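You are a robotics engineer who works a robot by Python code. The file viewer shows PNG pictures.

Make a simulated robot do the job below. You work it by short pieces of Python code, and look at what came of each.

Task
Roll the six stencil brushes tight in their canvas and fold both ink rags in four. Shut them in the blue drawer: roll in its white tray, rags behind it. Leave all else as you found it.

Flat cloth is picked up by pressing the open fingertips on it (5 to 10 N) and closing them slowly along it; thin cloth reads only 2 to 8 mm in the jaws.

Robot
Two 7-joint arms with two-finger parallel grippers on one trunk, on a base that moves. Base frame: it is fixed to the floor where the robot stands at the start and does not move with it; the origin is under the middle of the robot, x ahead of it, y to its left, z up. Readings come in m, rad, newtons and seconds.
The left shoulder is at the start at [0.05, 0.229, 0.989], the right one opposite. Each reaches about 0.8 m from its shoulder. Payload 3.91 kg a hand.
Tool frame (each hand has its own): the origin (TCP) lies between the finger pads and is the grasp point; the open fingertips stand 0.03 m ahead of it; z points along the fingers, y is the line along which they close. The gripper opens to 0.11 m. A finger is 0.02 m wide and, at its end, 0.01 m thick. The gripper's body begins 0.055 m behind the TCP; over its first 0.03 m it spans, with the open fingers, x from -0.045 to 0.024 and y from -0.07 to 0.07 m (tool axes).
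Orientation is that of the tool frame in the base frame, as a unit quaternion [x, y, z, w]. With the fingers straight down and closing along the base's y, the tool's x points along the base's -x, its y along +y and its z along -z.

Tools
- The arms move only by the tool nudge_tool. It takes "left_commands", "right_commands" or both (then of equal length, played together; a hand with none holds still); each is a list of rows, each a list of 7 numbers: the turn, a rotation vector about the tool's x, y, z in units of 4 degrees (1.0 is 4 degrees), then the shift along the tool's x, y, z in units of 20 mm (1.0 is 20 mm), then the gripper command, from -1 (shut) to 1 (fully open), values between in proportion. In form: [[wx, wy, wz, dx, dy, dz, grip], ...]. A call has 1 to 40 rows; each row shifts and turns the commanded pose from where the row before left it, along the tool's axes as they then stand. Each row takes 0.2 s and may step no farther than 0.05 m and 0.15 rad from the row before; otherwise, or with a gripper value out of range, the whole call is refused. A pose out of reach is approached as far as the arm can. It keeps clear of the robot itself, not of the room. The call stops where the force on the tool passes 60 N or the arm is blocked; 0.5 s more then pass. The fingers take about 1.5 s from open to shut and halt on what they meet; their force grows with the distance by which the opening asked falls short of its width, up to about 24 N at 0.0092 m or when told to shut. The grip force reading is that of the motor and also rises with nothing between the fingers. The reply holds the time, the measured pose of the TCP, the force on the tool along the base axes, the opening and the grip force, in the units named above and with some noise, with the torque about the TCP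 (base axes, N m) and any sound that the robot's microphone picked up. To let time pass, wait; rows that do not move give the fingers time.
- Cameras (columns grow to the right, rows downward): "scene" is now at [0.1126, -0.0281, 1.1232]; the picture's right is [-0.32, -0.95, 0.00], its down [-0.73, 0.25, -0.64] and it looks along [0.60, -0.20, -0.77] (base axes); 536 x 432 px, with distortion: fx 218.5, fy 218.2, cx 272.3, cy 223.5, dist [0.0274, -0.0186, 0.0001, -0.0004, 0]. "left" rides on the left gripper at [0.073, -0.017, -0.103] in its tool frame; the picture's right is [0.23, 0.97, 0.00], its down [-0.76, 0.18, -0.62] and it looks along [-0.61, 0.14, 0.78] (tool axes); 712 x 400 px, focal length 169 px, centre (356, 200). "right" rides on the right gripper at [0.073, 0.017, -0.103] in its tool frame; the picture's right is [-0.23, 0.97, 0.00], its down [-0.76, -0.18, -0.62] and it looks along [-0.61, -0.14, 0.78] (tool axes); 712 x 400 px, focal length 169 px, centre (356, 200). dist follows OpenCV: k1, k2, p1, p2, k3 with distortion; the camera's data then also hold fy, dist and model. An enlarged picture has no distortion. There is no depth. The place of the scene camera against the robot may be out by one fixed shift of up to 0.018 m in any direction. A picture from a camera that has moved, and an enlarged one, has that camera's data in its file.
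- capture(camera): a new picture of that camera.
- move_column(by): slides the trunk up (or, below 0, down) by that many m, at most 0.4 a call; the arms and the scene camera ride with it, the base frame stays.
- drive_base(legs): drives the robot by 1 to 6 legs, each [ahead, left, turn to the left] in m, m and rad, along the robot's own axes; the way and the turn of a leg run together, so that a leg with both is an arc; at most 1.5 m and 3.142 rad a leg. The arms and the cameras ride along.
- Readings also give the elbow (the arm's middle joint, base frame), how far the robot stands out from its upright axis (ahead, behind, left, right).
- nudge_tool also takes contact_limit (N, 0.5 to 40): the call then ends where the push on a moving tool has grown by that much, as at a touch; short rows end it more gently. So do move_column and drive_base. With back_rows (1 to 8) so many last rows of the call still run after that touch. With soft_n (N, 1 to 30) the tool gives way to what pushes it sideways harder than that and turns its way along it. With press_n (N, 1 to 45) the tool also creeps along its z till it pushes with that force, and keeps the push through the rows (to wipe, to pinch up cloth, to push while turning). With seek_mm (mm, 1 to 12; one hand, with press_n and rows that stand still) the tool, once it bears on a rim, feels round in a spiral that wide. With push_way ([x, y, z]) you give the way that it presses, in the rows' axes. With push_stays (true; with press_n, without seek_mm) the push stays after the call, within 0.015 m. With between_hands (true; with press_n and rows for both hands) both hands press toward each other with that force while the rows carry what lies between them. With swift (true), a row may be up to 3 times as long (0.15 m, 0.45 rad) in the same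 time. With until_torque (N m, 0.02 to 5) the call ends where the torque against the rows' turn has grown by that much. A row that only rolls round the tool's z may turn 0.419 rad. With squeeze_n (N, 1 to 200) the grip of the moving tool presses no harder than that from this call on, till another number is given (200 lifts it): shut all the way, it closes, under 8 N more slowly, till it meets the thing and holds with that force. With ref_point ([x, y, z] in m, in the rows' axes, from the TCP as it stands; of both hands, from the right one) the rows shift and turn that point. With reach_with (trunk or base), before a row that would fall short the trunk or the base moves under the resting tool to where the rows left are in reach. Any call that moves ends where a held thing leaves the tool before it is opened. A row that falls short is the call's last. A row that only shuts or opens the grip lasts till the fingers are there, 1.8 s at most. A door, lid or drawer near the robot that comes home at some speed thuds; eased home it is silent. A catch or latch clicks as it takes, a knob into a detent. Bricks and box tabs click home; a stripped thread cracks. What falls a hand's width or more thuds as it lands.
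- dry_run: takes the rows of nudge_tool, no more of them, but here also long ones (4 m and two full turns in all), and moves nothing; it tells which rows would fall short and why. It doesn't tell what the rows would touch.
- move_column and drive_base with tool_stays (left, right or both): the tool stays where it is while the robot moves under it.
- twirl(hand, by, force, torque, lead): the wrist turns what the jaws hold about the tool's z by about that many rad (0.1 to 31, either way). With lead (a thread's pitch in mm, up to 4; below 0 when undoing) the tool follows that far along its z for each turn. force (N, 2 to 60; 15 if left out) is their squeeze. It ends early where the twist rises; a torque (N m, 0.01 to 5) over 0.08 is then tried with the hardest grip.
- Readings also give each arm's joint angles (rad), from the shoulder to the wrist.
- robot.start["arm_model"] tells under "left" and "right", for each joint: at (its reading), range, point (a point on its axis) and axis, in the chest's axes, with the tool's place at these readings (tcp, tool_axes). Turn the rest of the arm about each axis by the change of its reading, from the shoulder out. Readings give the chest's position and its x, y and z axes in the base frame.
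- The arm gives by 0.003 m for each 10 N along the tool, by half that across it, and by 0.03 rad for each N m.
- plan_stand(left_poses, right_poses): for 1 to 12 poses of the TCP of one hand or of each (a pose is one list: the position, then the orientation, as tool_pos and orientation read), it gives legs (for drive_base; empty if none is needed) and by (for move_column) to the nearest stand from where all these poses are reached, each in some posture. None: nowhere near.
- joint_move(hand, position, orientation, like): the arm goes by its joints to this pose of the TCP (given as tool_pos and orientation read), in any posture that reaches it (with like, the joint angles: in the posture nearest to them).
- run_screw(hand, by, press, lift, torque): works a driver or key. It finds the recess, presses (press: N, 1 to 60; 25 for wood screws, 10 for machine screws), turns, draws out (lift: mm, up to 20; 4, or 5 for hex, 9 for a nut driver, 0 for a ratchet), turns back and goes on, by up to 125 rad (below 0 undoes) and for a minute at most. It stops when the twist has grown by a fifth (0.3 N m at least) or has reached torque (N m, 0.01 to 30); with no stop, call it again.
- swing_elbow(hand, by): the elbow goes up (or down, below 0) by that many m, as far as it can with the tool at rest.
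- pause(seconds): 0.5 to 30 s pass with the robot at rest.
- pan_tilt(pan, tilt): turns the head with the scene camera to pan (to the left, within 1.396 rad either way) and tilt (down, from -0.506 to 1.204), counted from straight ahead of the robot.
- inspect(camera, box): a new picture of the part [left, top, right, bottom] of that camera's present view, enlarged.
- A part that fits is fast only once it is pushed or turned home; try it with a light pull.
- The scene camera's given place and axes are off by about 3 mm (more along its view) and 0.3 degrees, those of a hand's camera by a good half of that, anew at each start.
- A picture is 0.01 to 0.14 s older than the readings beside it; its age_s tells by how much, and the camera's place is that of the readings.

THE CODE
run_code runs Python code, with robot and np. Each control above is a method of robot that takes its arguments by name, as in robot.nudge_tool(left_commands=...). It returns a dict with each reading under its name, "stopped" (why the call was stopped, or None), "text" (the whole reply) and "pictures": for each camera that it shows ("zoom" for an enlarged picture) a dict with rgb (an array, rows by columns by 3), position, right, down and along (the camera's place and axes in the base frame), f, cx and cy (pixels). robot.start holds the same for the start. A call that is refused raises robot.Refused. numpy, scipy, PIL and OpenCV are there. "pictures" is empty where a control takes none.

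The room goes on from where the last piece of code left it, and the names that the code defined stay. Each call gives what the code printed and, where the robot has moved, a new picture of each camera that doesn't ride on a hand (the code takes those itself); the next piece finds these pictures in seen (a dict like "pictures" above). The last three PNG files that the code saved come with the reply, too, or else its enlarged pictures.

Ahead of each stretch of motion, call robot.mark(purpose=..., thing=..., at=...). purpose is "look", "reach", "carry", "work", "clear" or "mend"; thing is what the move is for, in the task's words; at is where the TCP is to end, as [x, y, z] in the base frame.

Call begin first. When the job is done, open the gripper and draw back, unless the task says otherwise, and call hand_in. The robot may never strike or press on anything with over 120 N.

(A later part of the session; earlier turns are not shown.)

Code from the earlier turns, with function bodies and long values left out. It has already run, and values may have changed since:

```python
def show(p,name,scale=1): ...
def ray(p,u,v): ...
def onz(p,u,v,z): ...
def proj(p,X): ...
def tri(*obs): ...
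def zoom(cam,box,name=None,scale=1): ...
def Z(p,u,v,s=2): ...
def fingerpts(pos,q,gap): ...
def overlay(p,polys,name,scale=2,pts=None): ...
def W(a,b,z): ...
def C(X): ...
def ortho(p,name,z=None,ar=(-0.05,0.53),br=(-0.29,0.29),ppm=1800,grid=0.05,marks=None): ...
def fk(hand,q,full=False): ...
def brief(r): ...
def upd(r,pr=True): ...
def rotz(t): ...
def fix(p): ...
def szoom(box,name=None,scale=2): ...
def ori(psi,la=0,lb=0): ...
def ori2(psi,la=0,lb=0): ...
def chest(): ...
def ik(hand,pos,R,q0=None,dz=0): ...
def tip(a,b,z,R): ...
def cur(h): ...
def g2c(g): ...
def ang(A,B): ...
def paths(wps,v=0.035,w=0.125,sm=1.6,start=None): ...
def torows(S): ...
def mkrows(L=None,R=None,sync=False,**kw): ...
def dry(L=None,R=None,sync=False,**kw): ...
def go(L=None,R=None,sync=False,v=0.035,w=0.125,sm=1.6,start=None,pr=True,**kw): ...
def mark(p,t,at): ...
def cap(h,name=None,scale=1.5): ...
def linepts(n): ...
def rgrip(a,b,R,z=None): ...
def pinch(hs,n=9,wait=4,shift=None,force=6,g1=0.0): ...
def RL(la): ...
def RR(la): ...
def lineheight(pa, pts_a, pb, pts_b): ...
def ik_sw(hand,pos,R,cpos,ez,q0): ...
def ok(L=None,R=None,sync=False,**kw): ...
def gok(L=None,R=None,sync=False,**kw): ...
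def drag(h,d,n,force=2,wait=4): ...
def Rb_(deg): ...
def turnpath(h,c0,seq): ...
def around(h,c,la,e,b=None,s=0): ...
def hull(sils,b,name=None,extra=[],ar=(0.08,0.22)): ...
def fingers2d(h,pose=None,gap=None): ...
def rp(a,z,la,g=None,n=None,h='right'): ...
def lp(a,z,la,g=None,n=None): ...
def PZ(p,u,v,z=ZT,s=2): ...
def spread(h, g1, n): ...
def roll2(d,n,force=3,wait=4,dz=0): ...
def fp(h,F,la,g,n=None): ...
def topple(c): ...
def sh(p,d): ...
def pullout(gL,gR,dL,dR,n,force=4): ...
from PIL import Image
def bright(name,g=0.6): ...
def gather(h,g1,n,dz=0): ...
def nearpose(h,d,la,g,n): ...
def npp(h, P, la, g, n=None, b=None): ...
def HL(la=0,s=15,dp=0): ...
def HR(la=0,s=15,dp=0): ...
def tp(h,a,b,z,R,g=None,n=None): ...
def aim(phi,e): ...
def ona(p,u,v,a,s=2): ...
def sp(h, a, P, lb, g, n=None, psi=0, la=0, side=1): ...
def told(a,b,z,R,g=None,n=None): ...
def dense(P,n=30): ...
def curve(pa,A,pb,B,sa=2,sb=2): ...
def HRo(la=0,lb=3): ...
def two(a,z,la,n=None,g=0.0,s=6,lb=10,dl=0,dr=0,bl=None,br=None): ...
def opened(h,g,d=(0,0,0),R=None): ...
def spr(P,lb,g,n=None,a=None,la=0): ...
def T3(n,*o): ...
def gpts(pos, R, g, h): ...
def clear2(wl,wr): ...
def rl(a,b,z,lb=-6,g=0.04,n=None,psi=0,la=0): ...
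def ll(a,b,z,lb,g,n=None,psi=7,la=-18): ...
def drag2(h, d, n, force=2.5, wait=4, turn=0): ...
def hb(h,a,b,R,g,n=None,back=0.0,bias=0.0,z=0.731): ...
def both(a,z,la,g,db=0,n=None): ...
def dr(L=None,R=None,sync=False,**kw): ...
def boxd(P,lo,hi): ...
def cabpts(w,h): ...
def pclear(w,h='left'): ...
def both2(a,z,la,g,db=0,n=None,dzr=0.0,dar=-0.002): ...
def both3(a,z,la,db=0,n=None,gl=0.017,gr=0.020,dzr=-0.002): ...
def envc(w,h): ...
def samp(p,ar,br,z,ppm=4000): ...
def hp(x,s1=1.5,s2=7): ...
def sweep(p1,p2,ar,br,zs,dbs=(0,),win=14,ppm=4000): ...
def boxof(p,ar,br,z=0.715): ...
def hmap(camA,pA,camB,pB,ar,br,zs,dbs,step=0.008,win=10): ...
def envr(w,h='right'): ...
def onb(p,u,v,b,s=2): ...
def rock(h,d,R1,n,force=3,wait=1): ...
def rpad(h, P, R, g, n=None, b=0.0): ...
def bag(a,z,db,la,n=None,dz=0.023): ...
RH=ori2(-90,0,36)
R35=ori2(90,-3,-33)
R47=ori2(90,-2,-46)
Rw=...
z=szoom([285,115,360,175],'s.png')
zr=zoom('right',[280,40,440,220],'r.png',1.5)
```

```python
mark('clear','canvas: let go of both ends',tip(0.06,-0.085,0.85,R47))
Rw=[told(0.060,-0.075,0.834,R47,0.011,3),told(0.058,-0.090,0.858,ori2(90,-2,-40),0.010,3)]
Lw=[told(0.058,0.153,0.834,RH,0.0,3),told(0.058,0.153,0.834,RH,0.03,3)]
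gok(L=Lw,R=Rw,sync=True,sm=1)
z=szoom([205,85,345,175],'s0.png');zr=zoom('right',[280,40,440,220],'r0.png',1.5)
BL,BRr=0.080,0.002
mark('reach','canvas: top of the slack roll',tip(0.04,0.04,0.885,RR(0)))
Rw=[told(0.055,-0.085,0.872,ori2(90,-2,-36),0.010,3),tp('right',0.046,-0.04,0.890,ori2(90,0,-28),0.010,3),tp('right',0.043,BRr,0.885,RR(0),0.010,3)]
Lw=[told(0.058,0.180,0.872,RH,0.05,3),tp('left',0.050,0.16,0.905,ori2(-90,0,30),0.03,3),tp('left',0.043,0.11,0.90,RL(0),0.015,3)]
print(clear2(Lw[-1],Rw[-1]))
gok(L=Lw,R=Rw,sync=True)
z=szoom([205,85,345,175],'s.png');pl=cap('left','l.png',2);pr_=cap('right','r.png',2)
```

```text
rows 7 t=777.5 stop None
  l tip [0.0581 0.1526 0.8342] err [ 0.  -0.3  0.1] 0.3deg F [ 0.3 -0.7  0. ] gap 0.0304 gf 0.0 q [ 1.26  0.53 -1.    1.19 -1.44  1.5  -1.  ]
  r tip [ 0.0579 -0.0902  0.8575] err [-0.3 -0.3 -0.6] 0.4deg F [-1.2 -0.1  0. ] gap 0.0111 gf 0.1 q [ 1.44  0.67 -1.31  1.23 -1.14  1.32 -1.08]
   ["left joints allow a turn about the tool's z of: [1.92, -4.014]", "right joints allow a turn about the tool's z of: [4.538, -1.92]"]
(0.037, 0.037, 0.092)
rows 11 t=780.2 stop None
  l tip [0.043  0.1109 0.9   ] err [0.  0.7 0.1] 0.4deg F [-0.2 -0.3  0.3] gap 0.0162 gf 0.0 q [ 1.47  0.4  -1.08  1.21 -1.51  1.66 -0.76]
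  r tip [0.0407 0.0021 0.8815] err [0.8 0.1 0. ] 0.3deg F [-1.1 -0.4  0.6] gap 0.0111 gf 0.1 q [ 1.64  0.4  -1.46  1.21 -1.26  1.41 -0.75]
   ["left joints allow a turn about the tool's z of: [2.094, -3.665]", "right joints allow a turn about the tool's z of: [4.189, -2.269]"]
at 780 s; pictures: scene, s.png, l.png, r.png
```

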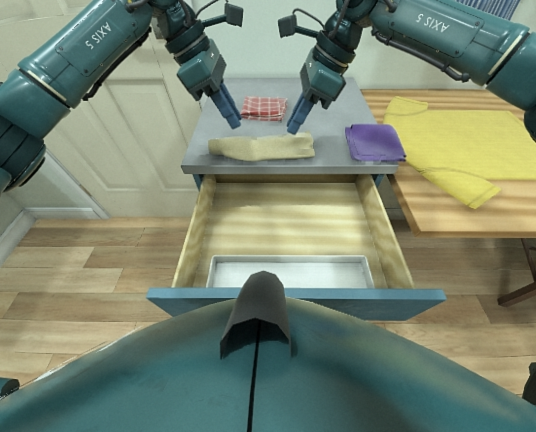

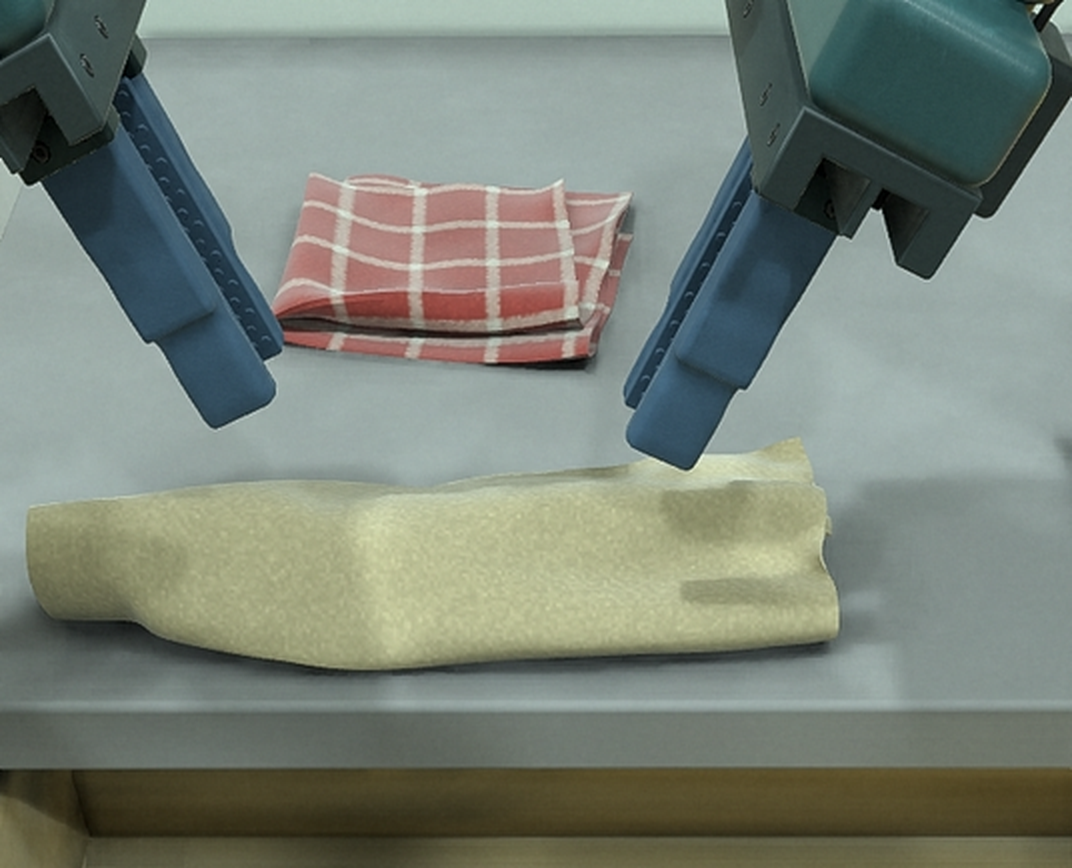

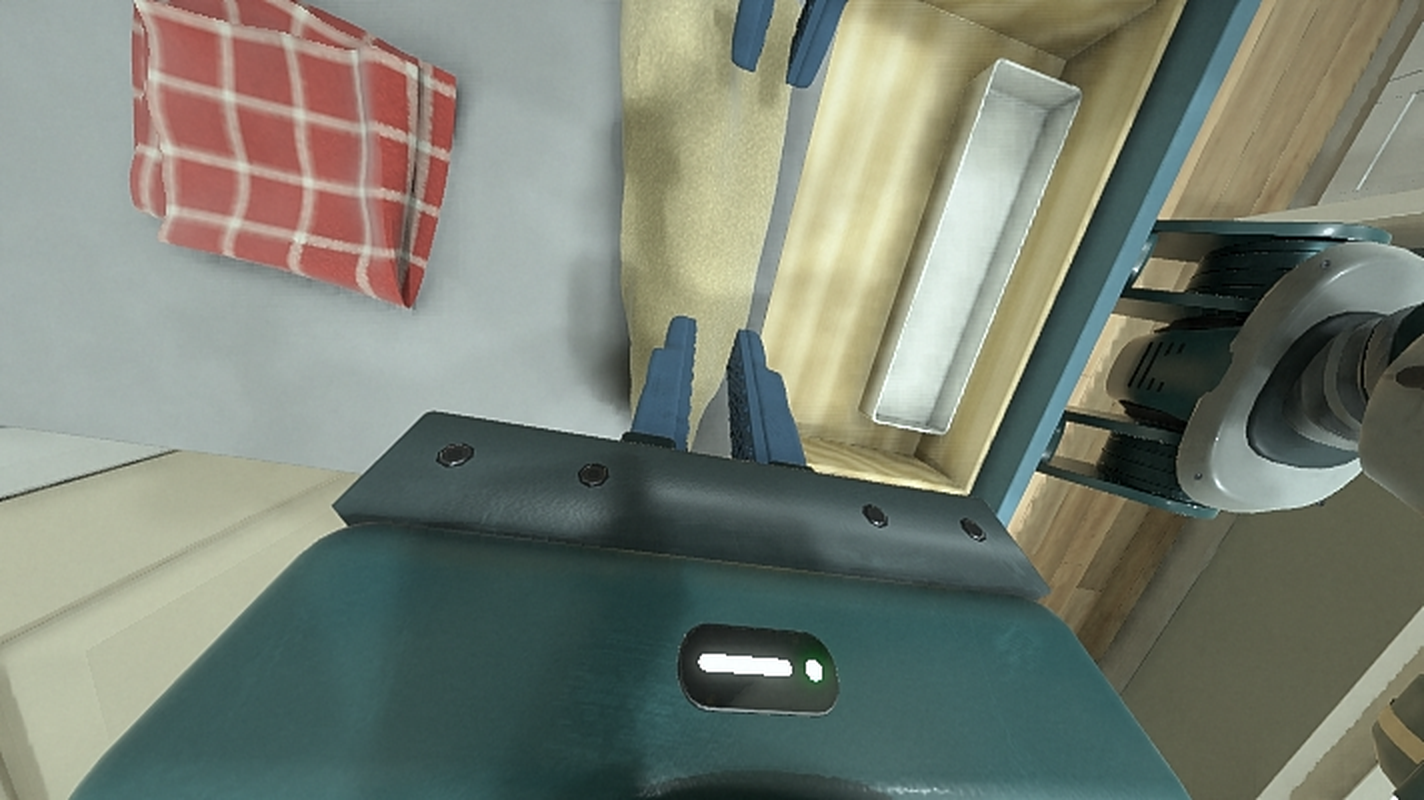

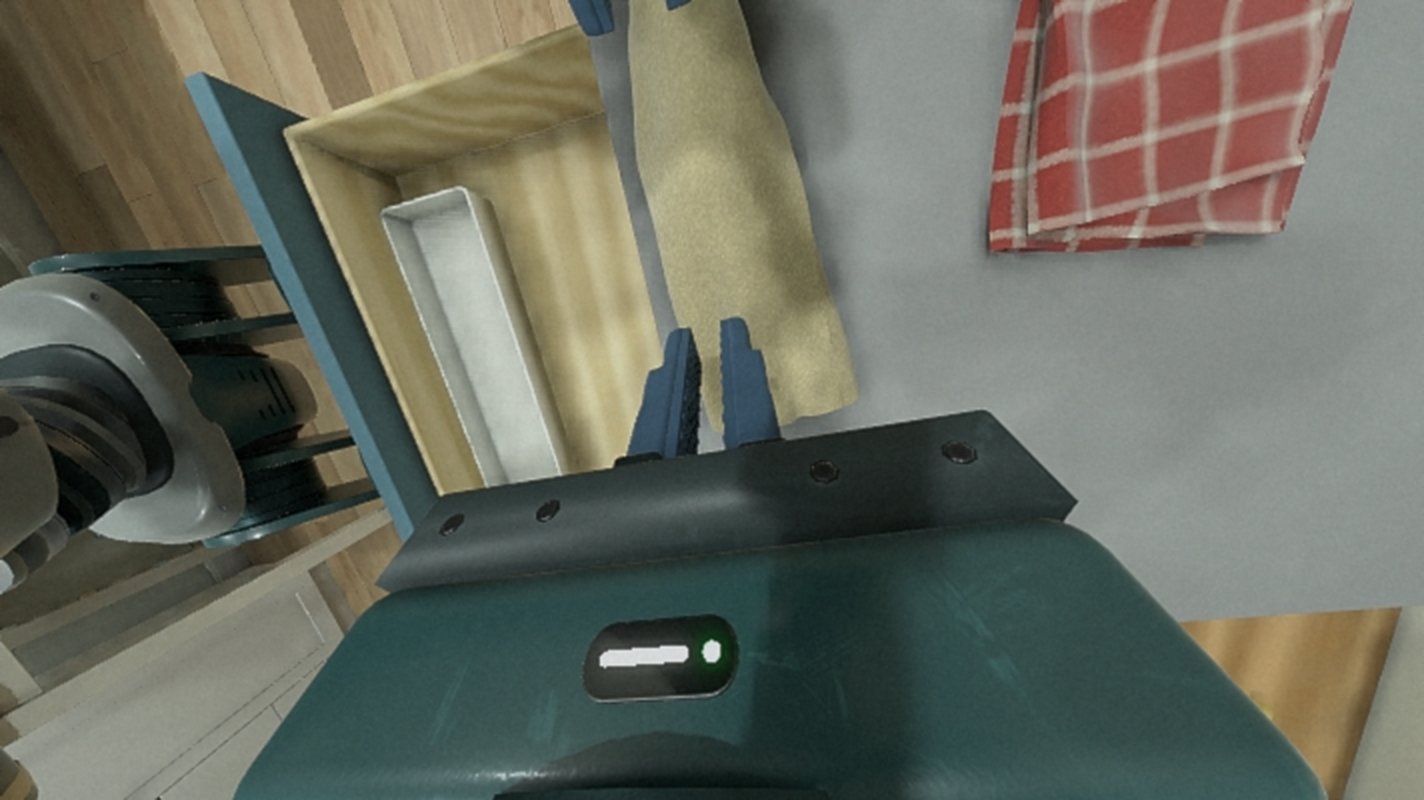

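```python
Image.open('r0.png').save('a.png')
ortho(pl,'b.png',z=0.832,ar=(-0.02,0.16),br=(-0.09,0.21),ppm=3400,grid=0.02)
ortho(pr_,'c.png',z=0.829,ar=(-0.02,0.16),br=(-0.09,0.21),ppm=3400,grid=0.02)
print(C(pl['position']),C(pr_['position']))
```

```text
[0.0603 0.1005 1.0511] [0.0584 0.012  1.0329]
at 780 s; pictures: a.png, b.png, c.png
```

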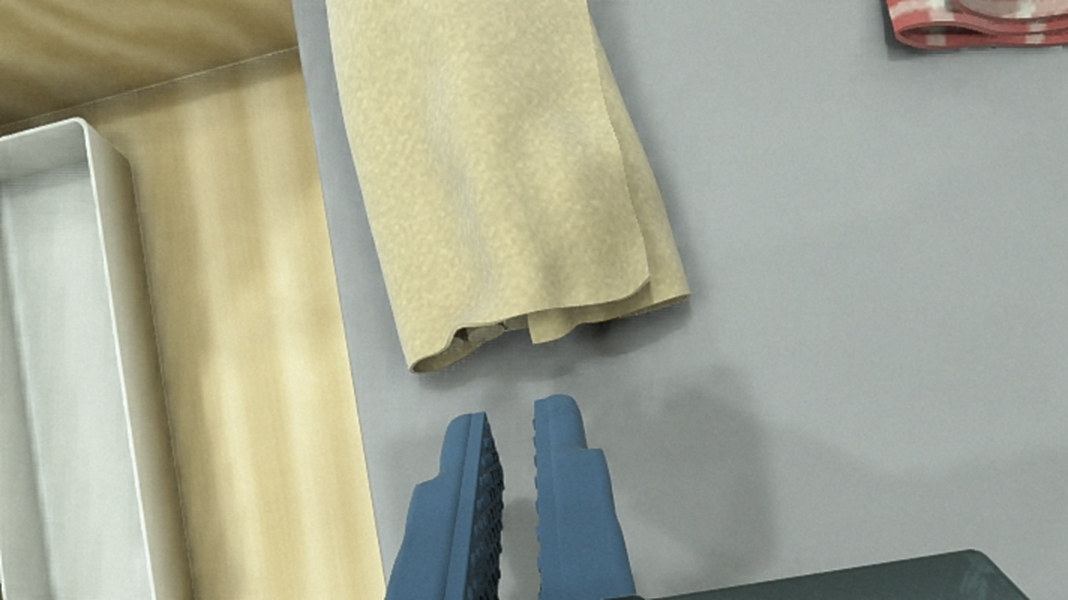

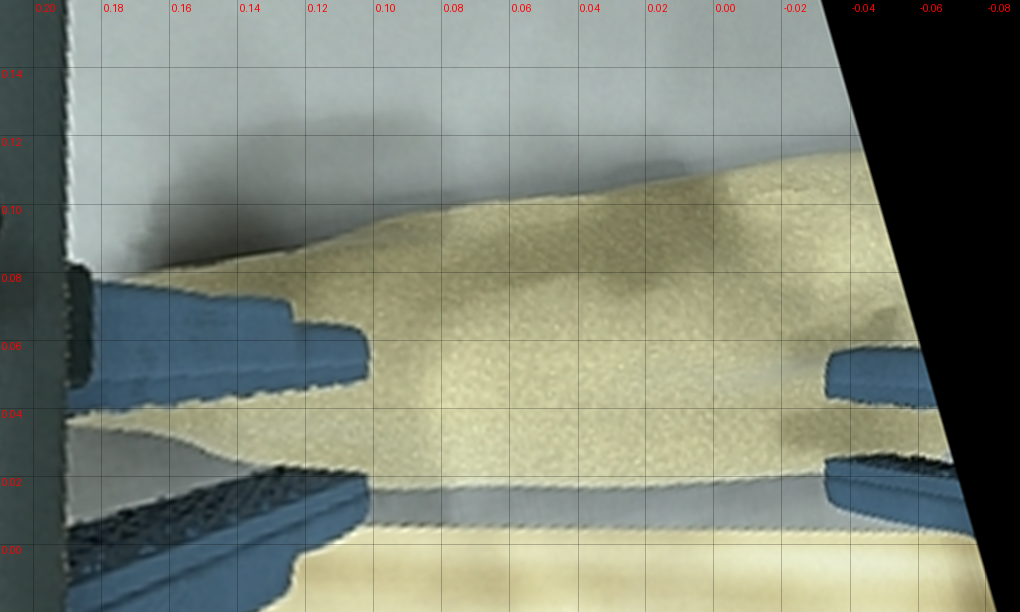

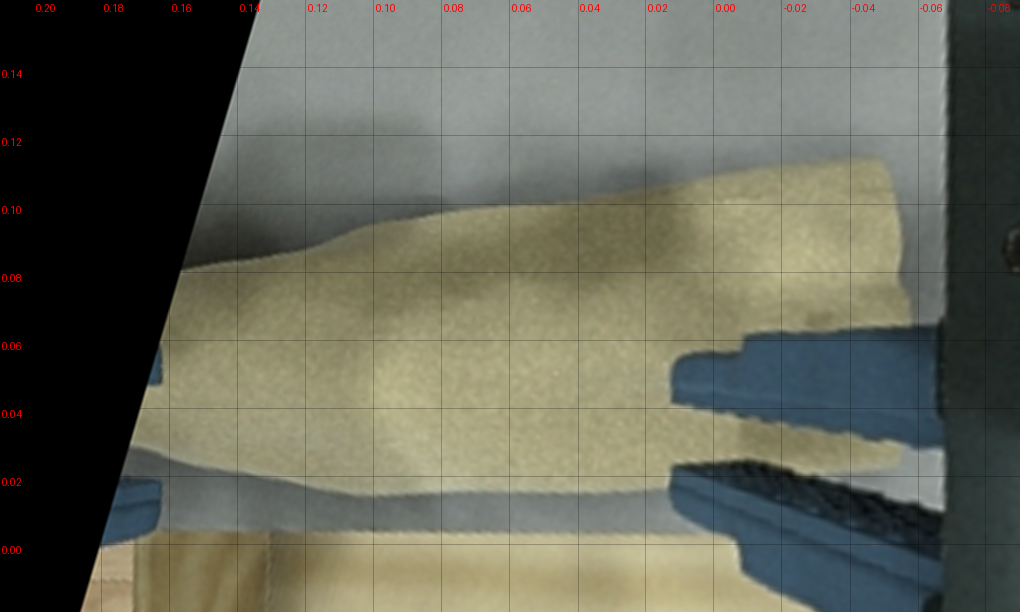

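```python
def RL3(la): return ori2(-90,la,30)
def RR3(la): return ori2(90,la,-30)
BL,BRr=0.064,-0.012
Lw=[tp('left',0.039,0.072,0.872,RL3(0),0.010,3),tp('left',0.038,BL,0.851,RL3(0),0.010,4)]
Rw=[tp('right',0.041,-0.010,0.868,RR3(0),0.010,3),tp('right',0.041,BRr,0.850,RR3(0),0.010,4)]
print(clear2(Lw[-1],Rw[-1]),clear2(Lw[0],Rw[0]))
assert min(clear2(Lw[-1],Rw[-1]))>0.015
mark('reach','canvas: top of the slack roll',tip(0.04,0.026,0.845,RR3(0)))
gok(L=Lw,R=Rw,sync=True)
mark('work','canvas: roll it back to bare the tail',tip(0.09,0.026,0.845,RR3(0)))
roll2(0.045,7,2.5,5)
z=szoom([205,85,345,175],'s.png');pl=cap('left','l.png',2);pr_=cap('right','r.png',2)
```

```text
(0.027, 0.027, 0.059) (0.033, 0.033, 0.065)
rows 9 t=782.5 stop None
  l tip [0.0382 0.0635 0.856 ] err [ 0.1 -0.3  4.9] 0.7deg F [-0.5  1.4  8.6] gap 0.0101 gf 0.1 q [ 1.36  0.37 -1.08  1.25 -1.54  1.5  -0.75]
  r tip [ 0.0373 -0.012   0.8467] err [-0.8 -0.   0.2] 0.2deg F [-1.1 -0.3  0.5] gap 0.0111 gf 0.0 q [ 1.54  0.5  -1.44  1.3  -1.26  1.31 -0.81]
   ["left joints allow a turn about the tool's z of: [2.094, -3.665]", "right joints allow a turn about the tool's z of: [4.363, -2.094]"]
None 785.3
left [0.0828 0.0639 0.8517] [-0.2 -0.6  1.4]
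right [ 0.0828 -0.0119  0.8392] [-2.  -0.7  2.8]
at 785 s; pictures: scene, s.png, l.png, r.png
```

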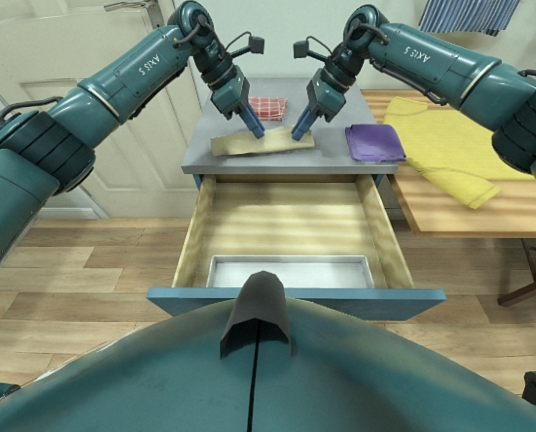

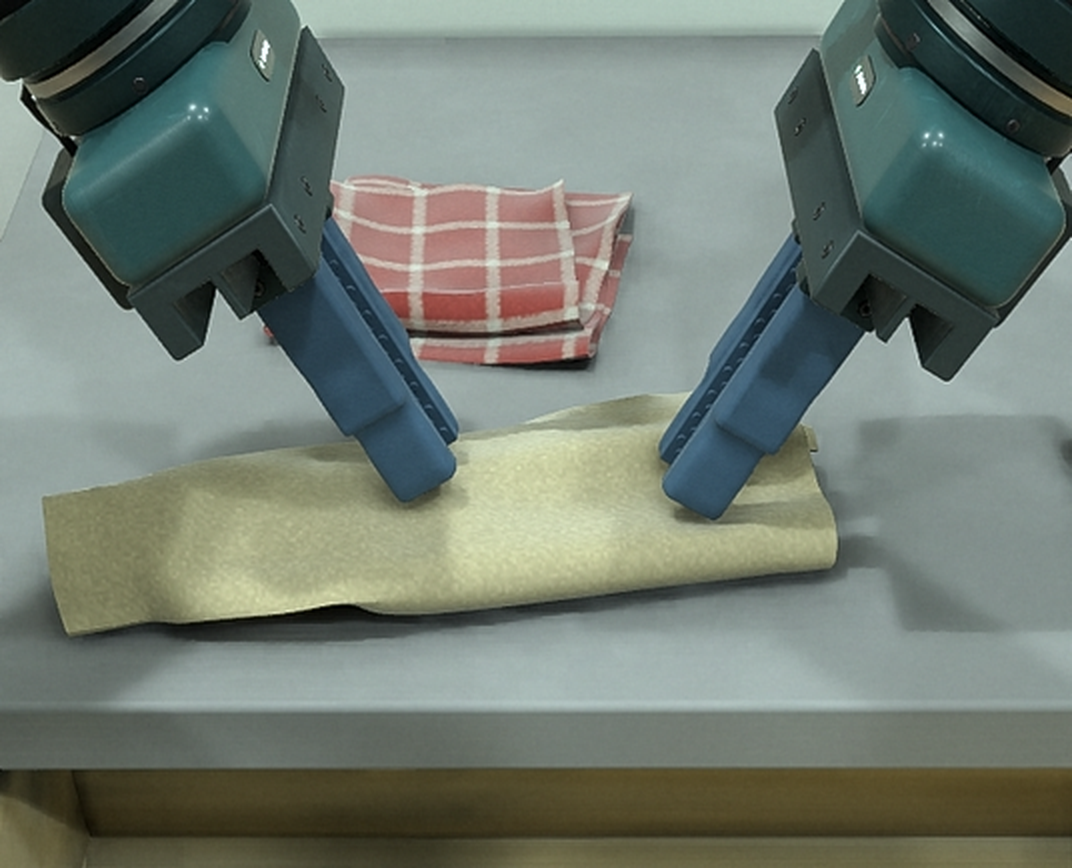

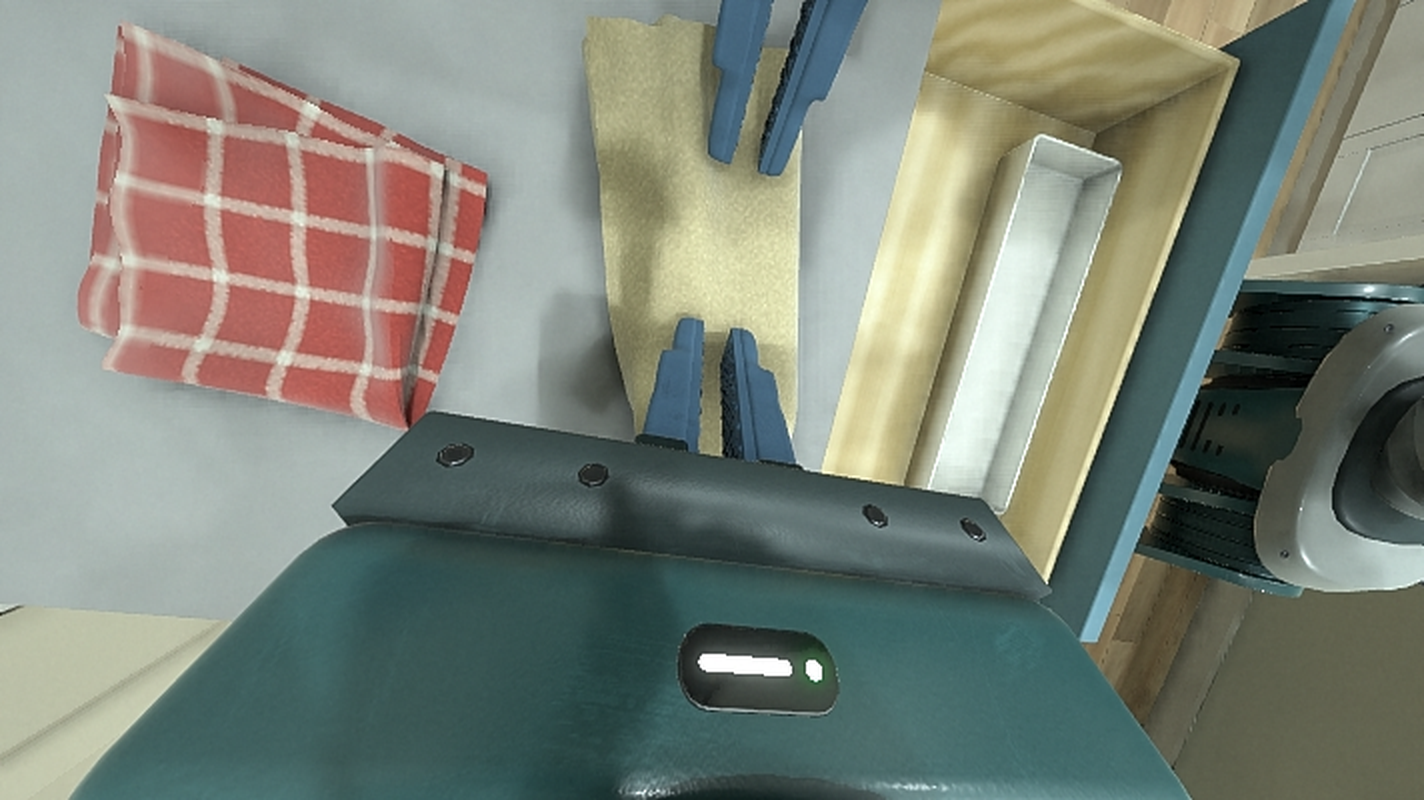

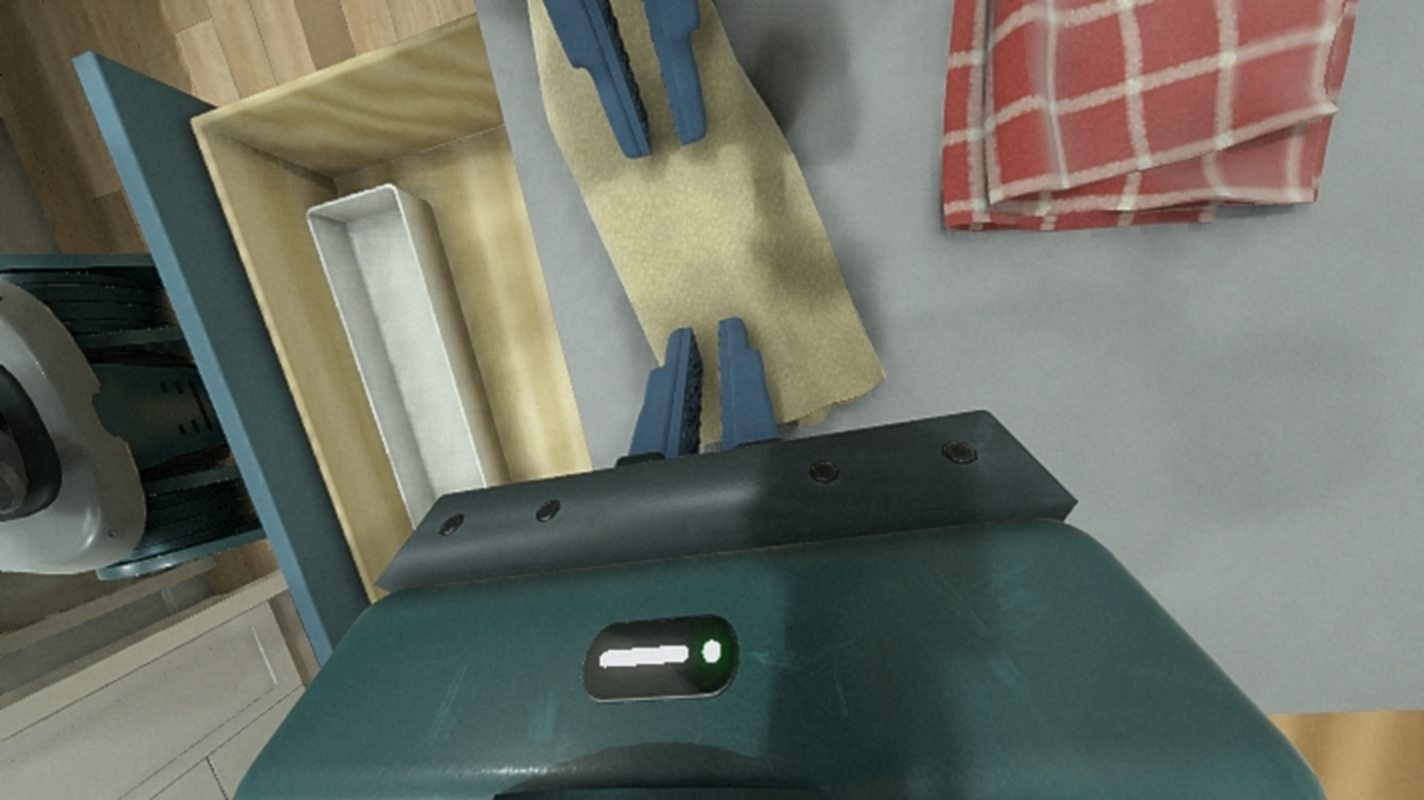

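```python
def maps(zl=0.832,zr=0.829,ar=(-0.02,0.22),br=(-0.09,0.21),ppm=3000):
    global pl,pr_
    pl=cap('left');pr_=cap('right')
    a=ortho(pl,'b.png',z=zl,ar=ar,br=br,ppm=ppm,grid=0.02);b=ortho(pr_,'c.png',z=zr,ar=ar,br=br,ppm=ppm,grid=0.02)
    print('cams',C(pl['position']),C(pr_['position']))
maps()
zl=zoom('left',[270,0,430,120],'a.png',1.5)
```

```text
cams [0.0995 0.0687 1.0032] [ 0.0998 -0.0152  0.9911]
at 785 s; pictures: b.png, c.png, a.png
```

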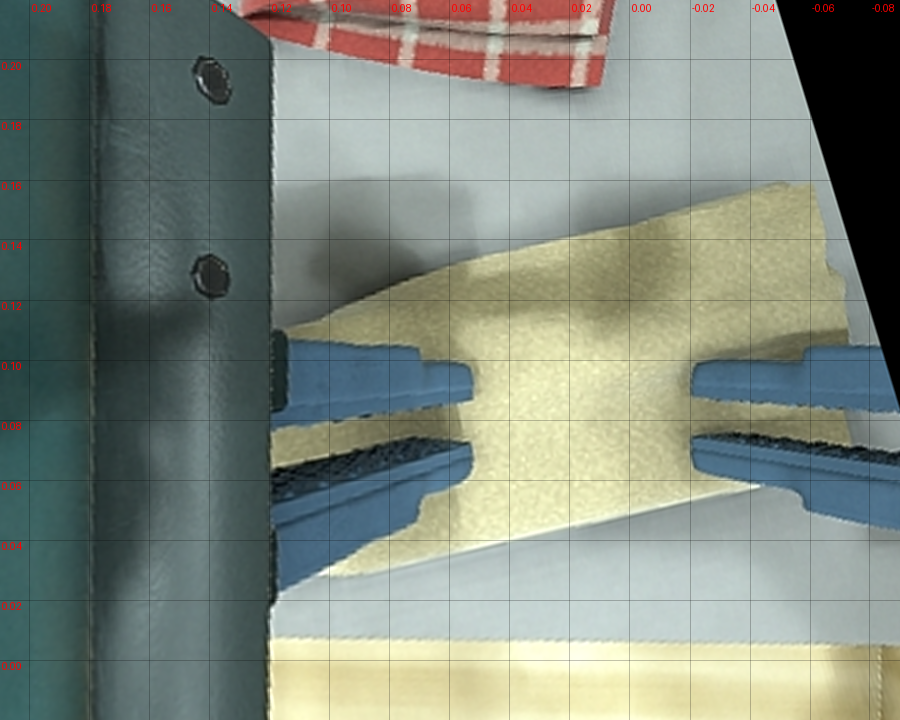

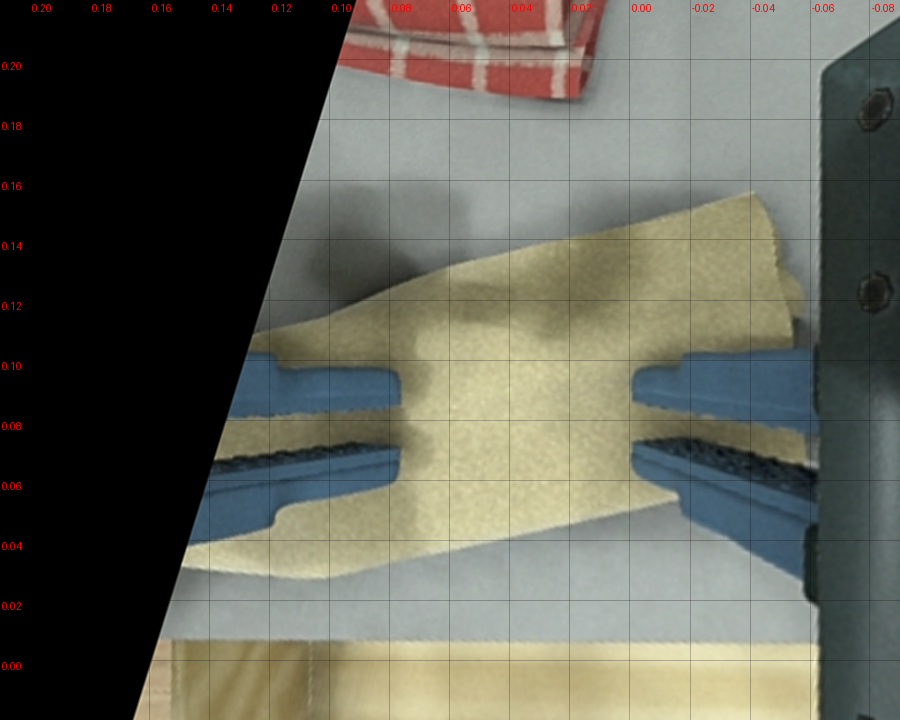

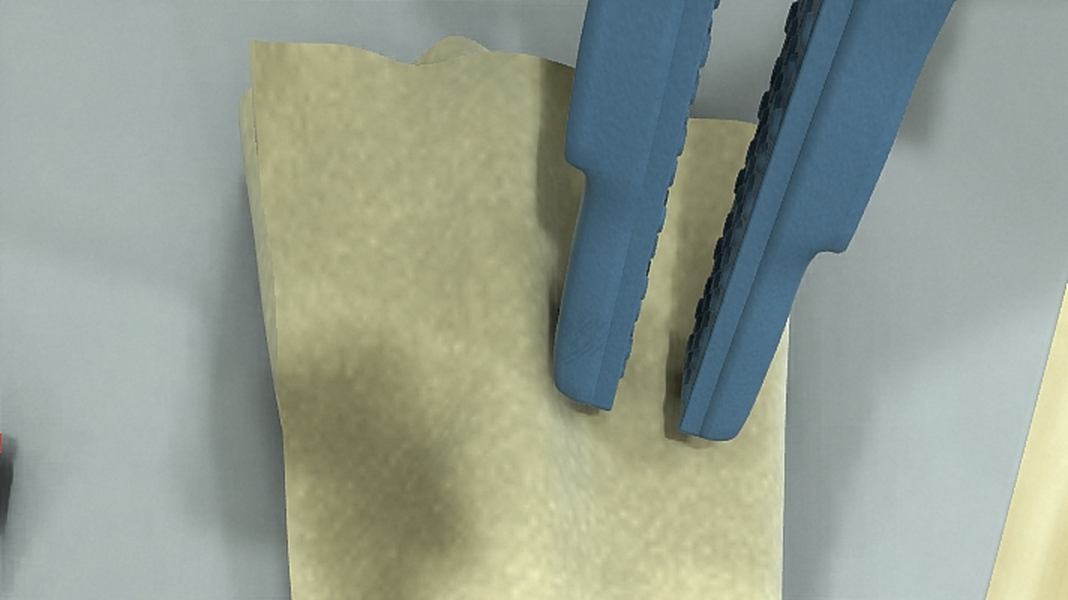

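```python
mark('reach','canvas: front of the slack roll',tip(0.025,0.04,0.829,RR3(0)))
Lw=[tp('left',0.078,0.066,0.874,RL3(0),0.006,2),tp('left',0.020,0.083,0.868,RL3(0),0.0,3),tp('left',0.012,0.085,0.8295,RL3(0),0.0,4)]
Rw=[tp('right',0.080,-0.012,0.866,RR3(0),0.006,2),tp('right',0.044,-0.012,0.862,RR3(0),0.0,3),tp('right',0.038,-0.012,0.8300,RR3(0),0.0,4)]
gok(L=Lw,R=Rw,sync=True)
mark('carry','canvas: push the slack roll straight and back',tip(0.075,0.04,0.829,RR3(-4)))
Lw=[tp('left',0.040,0.085,0.8295,RL3(0),0.0,4),tp('left',0.077,0.085,0.8295,RL3(-3),0.0,6)]
Rw=[tp('right',0.043,-0.012,0.8300,RR3(0),0.0,4),tp('right',0.074,-0.012,0.8300,RR3(-3),0.0,6)]
gok(L=Lw,R=Rw,sync=True,sm=1)
z=szoom([205,85,345,175],'s.png');maps()
```

```text
rows 11 t=787.9 stop None
  l tip [0.0124 0.0853 0.8291] err [ 0.4  0.1 -0.3] 0.3deg F [-0.1 -0.8  0.4] gap 0.0000 gf 18.3 q [ 1.28  0.48 -1.09  1.43 -1.54  1.47 -0.7 ]
  r tip [ 0.0349 -0.0122  0.8261] err [-0.1 -0.2 -0.4] 0.1deg F [-1.1 -0.3  0.5] gap 0.0000 gf 11.0 q [ 1.5   0.51 -1.44  1.31 -1.28  1.28 -0.81]
   ["left joints allow a turn about the tool's z of: [2.269, -3.665]", "right joints allow a turn about the tool's z of: [4.363, -2.094]"]
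rows 11 t=790.6 stop None
  l tip [0.0768 0.085  0.8294] err [-0.2  0.1 -0.1] 0.1deg F [-0.2 -0.2  0.2] gap 0.0000 gf 18.4 q [ 1.35  0.35 -1.1   1.1  -1.56  1.45 -0.91]
  r tip [ 0.0708 -0.0123  0.8262] err [-0.3 -0.3 -0.2] 0.1deg F [-1.2 -0.2  0.3] gap 0.0000 gf 11.0 q [ 1.5   0.44 -1.43  1.15 -1.3   1.27 -0.92]
   ["left joints allow a turn about the tool's z of: [2.094, -3.84]", "right joints allow a turn about the tool's z of: [4.014, -2.094]"]
cams [0.0854 0.0889 0.9812] [ 0.0795 -0.0153  0.9787]
at 791 s; pictures: scene, s.png, b.png, c.png
```

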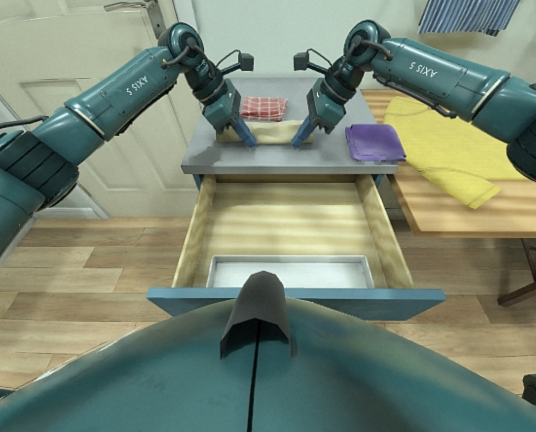

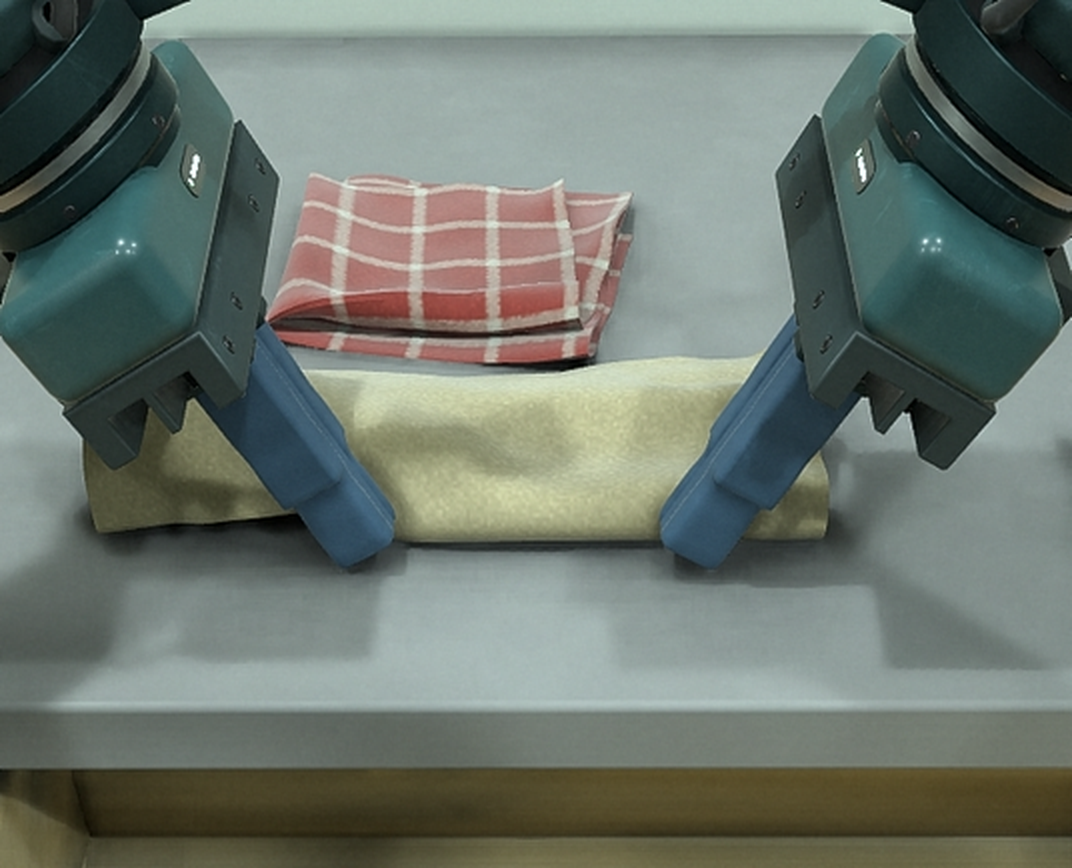

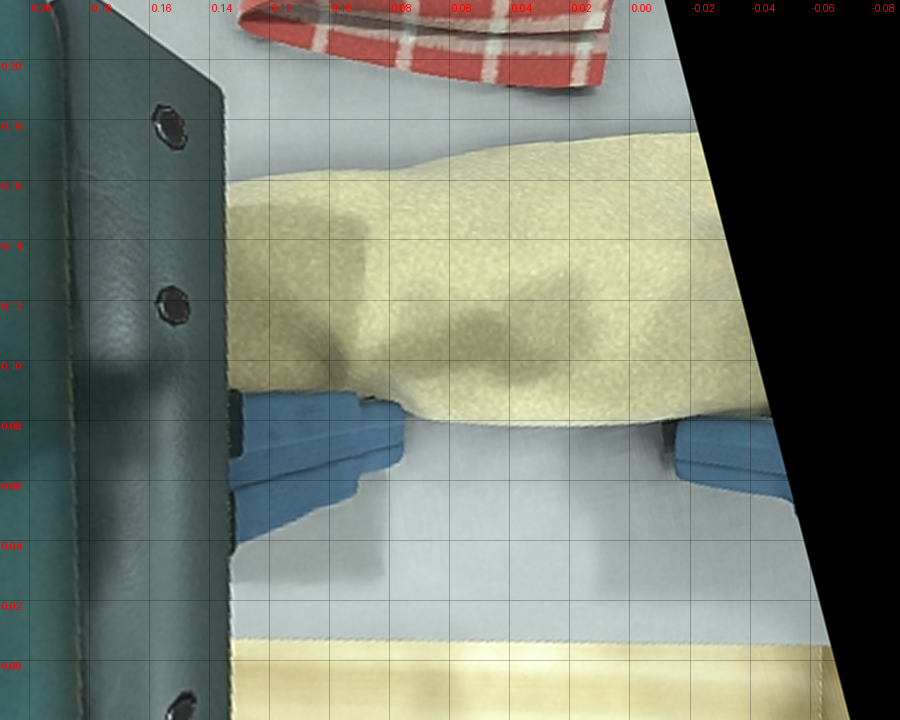

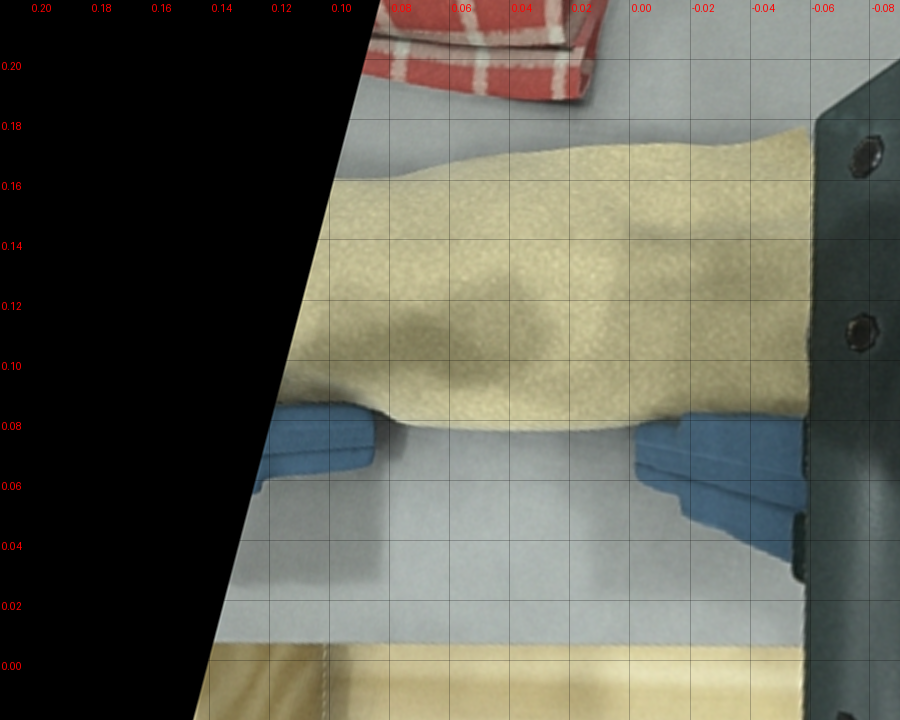

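```python
BL,BRr=0.108,0.0
mark('reach','canvas: the outer hem',tip(0.152,0.054,0.872,RR(-8)))
Lw=[tp('left',0.072,0.087,0.845,RL3(-3),0.0,1),tp('left',0.085,0.098,0.885,RL(-5),0.015,3),tp('left',0.150,BL,0.885,RL(-8),0.04,4)]
Rw=[tp('right',0.070,-0.012,0.845,RR3(-3),0.0,1),tp('right',0.085,-0.006,0.88,RR(-5),0.015,3),tp('right',0.155,BRr,0.88,RR(-10),0.04,4)]
print(dr(Lw,Rw,True))
gok(L=Lw,R=Rw,sync=True)
z=szoom([205,85,345,175]);maps(0.842,0.839,ar=(0.04,0.22),ppm=3400)
zl=zoom('left',[270,0,430,230],'a.png',1.5)
```

```text
(10, 'OK')
rows 10 t=792.9 stop None
  l tip [0.1492 0.1076 0.8848] err [-0.9 -0.4 -0.2] 0.4deg F [ 0.1 -0.8  0.5] gap 0.0384 gf 0.1 q [ 1.58  0.12 -1.13  0.54 -1.6   1.51 -1.21]
  r tip [ 0.1515 -0.0009  0.8774] err [-0.5 -1.   0.8] 0.4deg F [-1.1 -0.3  0.4] gap 0.0393 gf 0.0 q [ 1.63  0.12 -1.42  0.58 -1.34  1.37 -1.17]
   ["left joints allow a turn about the tool's z of: [1.745, -4.189]", "right joints allow a turn about the tool's z of: [4.189, -1.745]"]
cams [0.144  0.0983 1.0367] [0.1415 0.0086 1.0296]
at 793 s; pictures: scene, b.png, c.png, a.png
```

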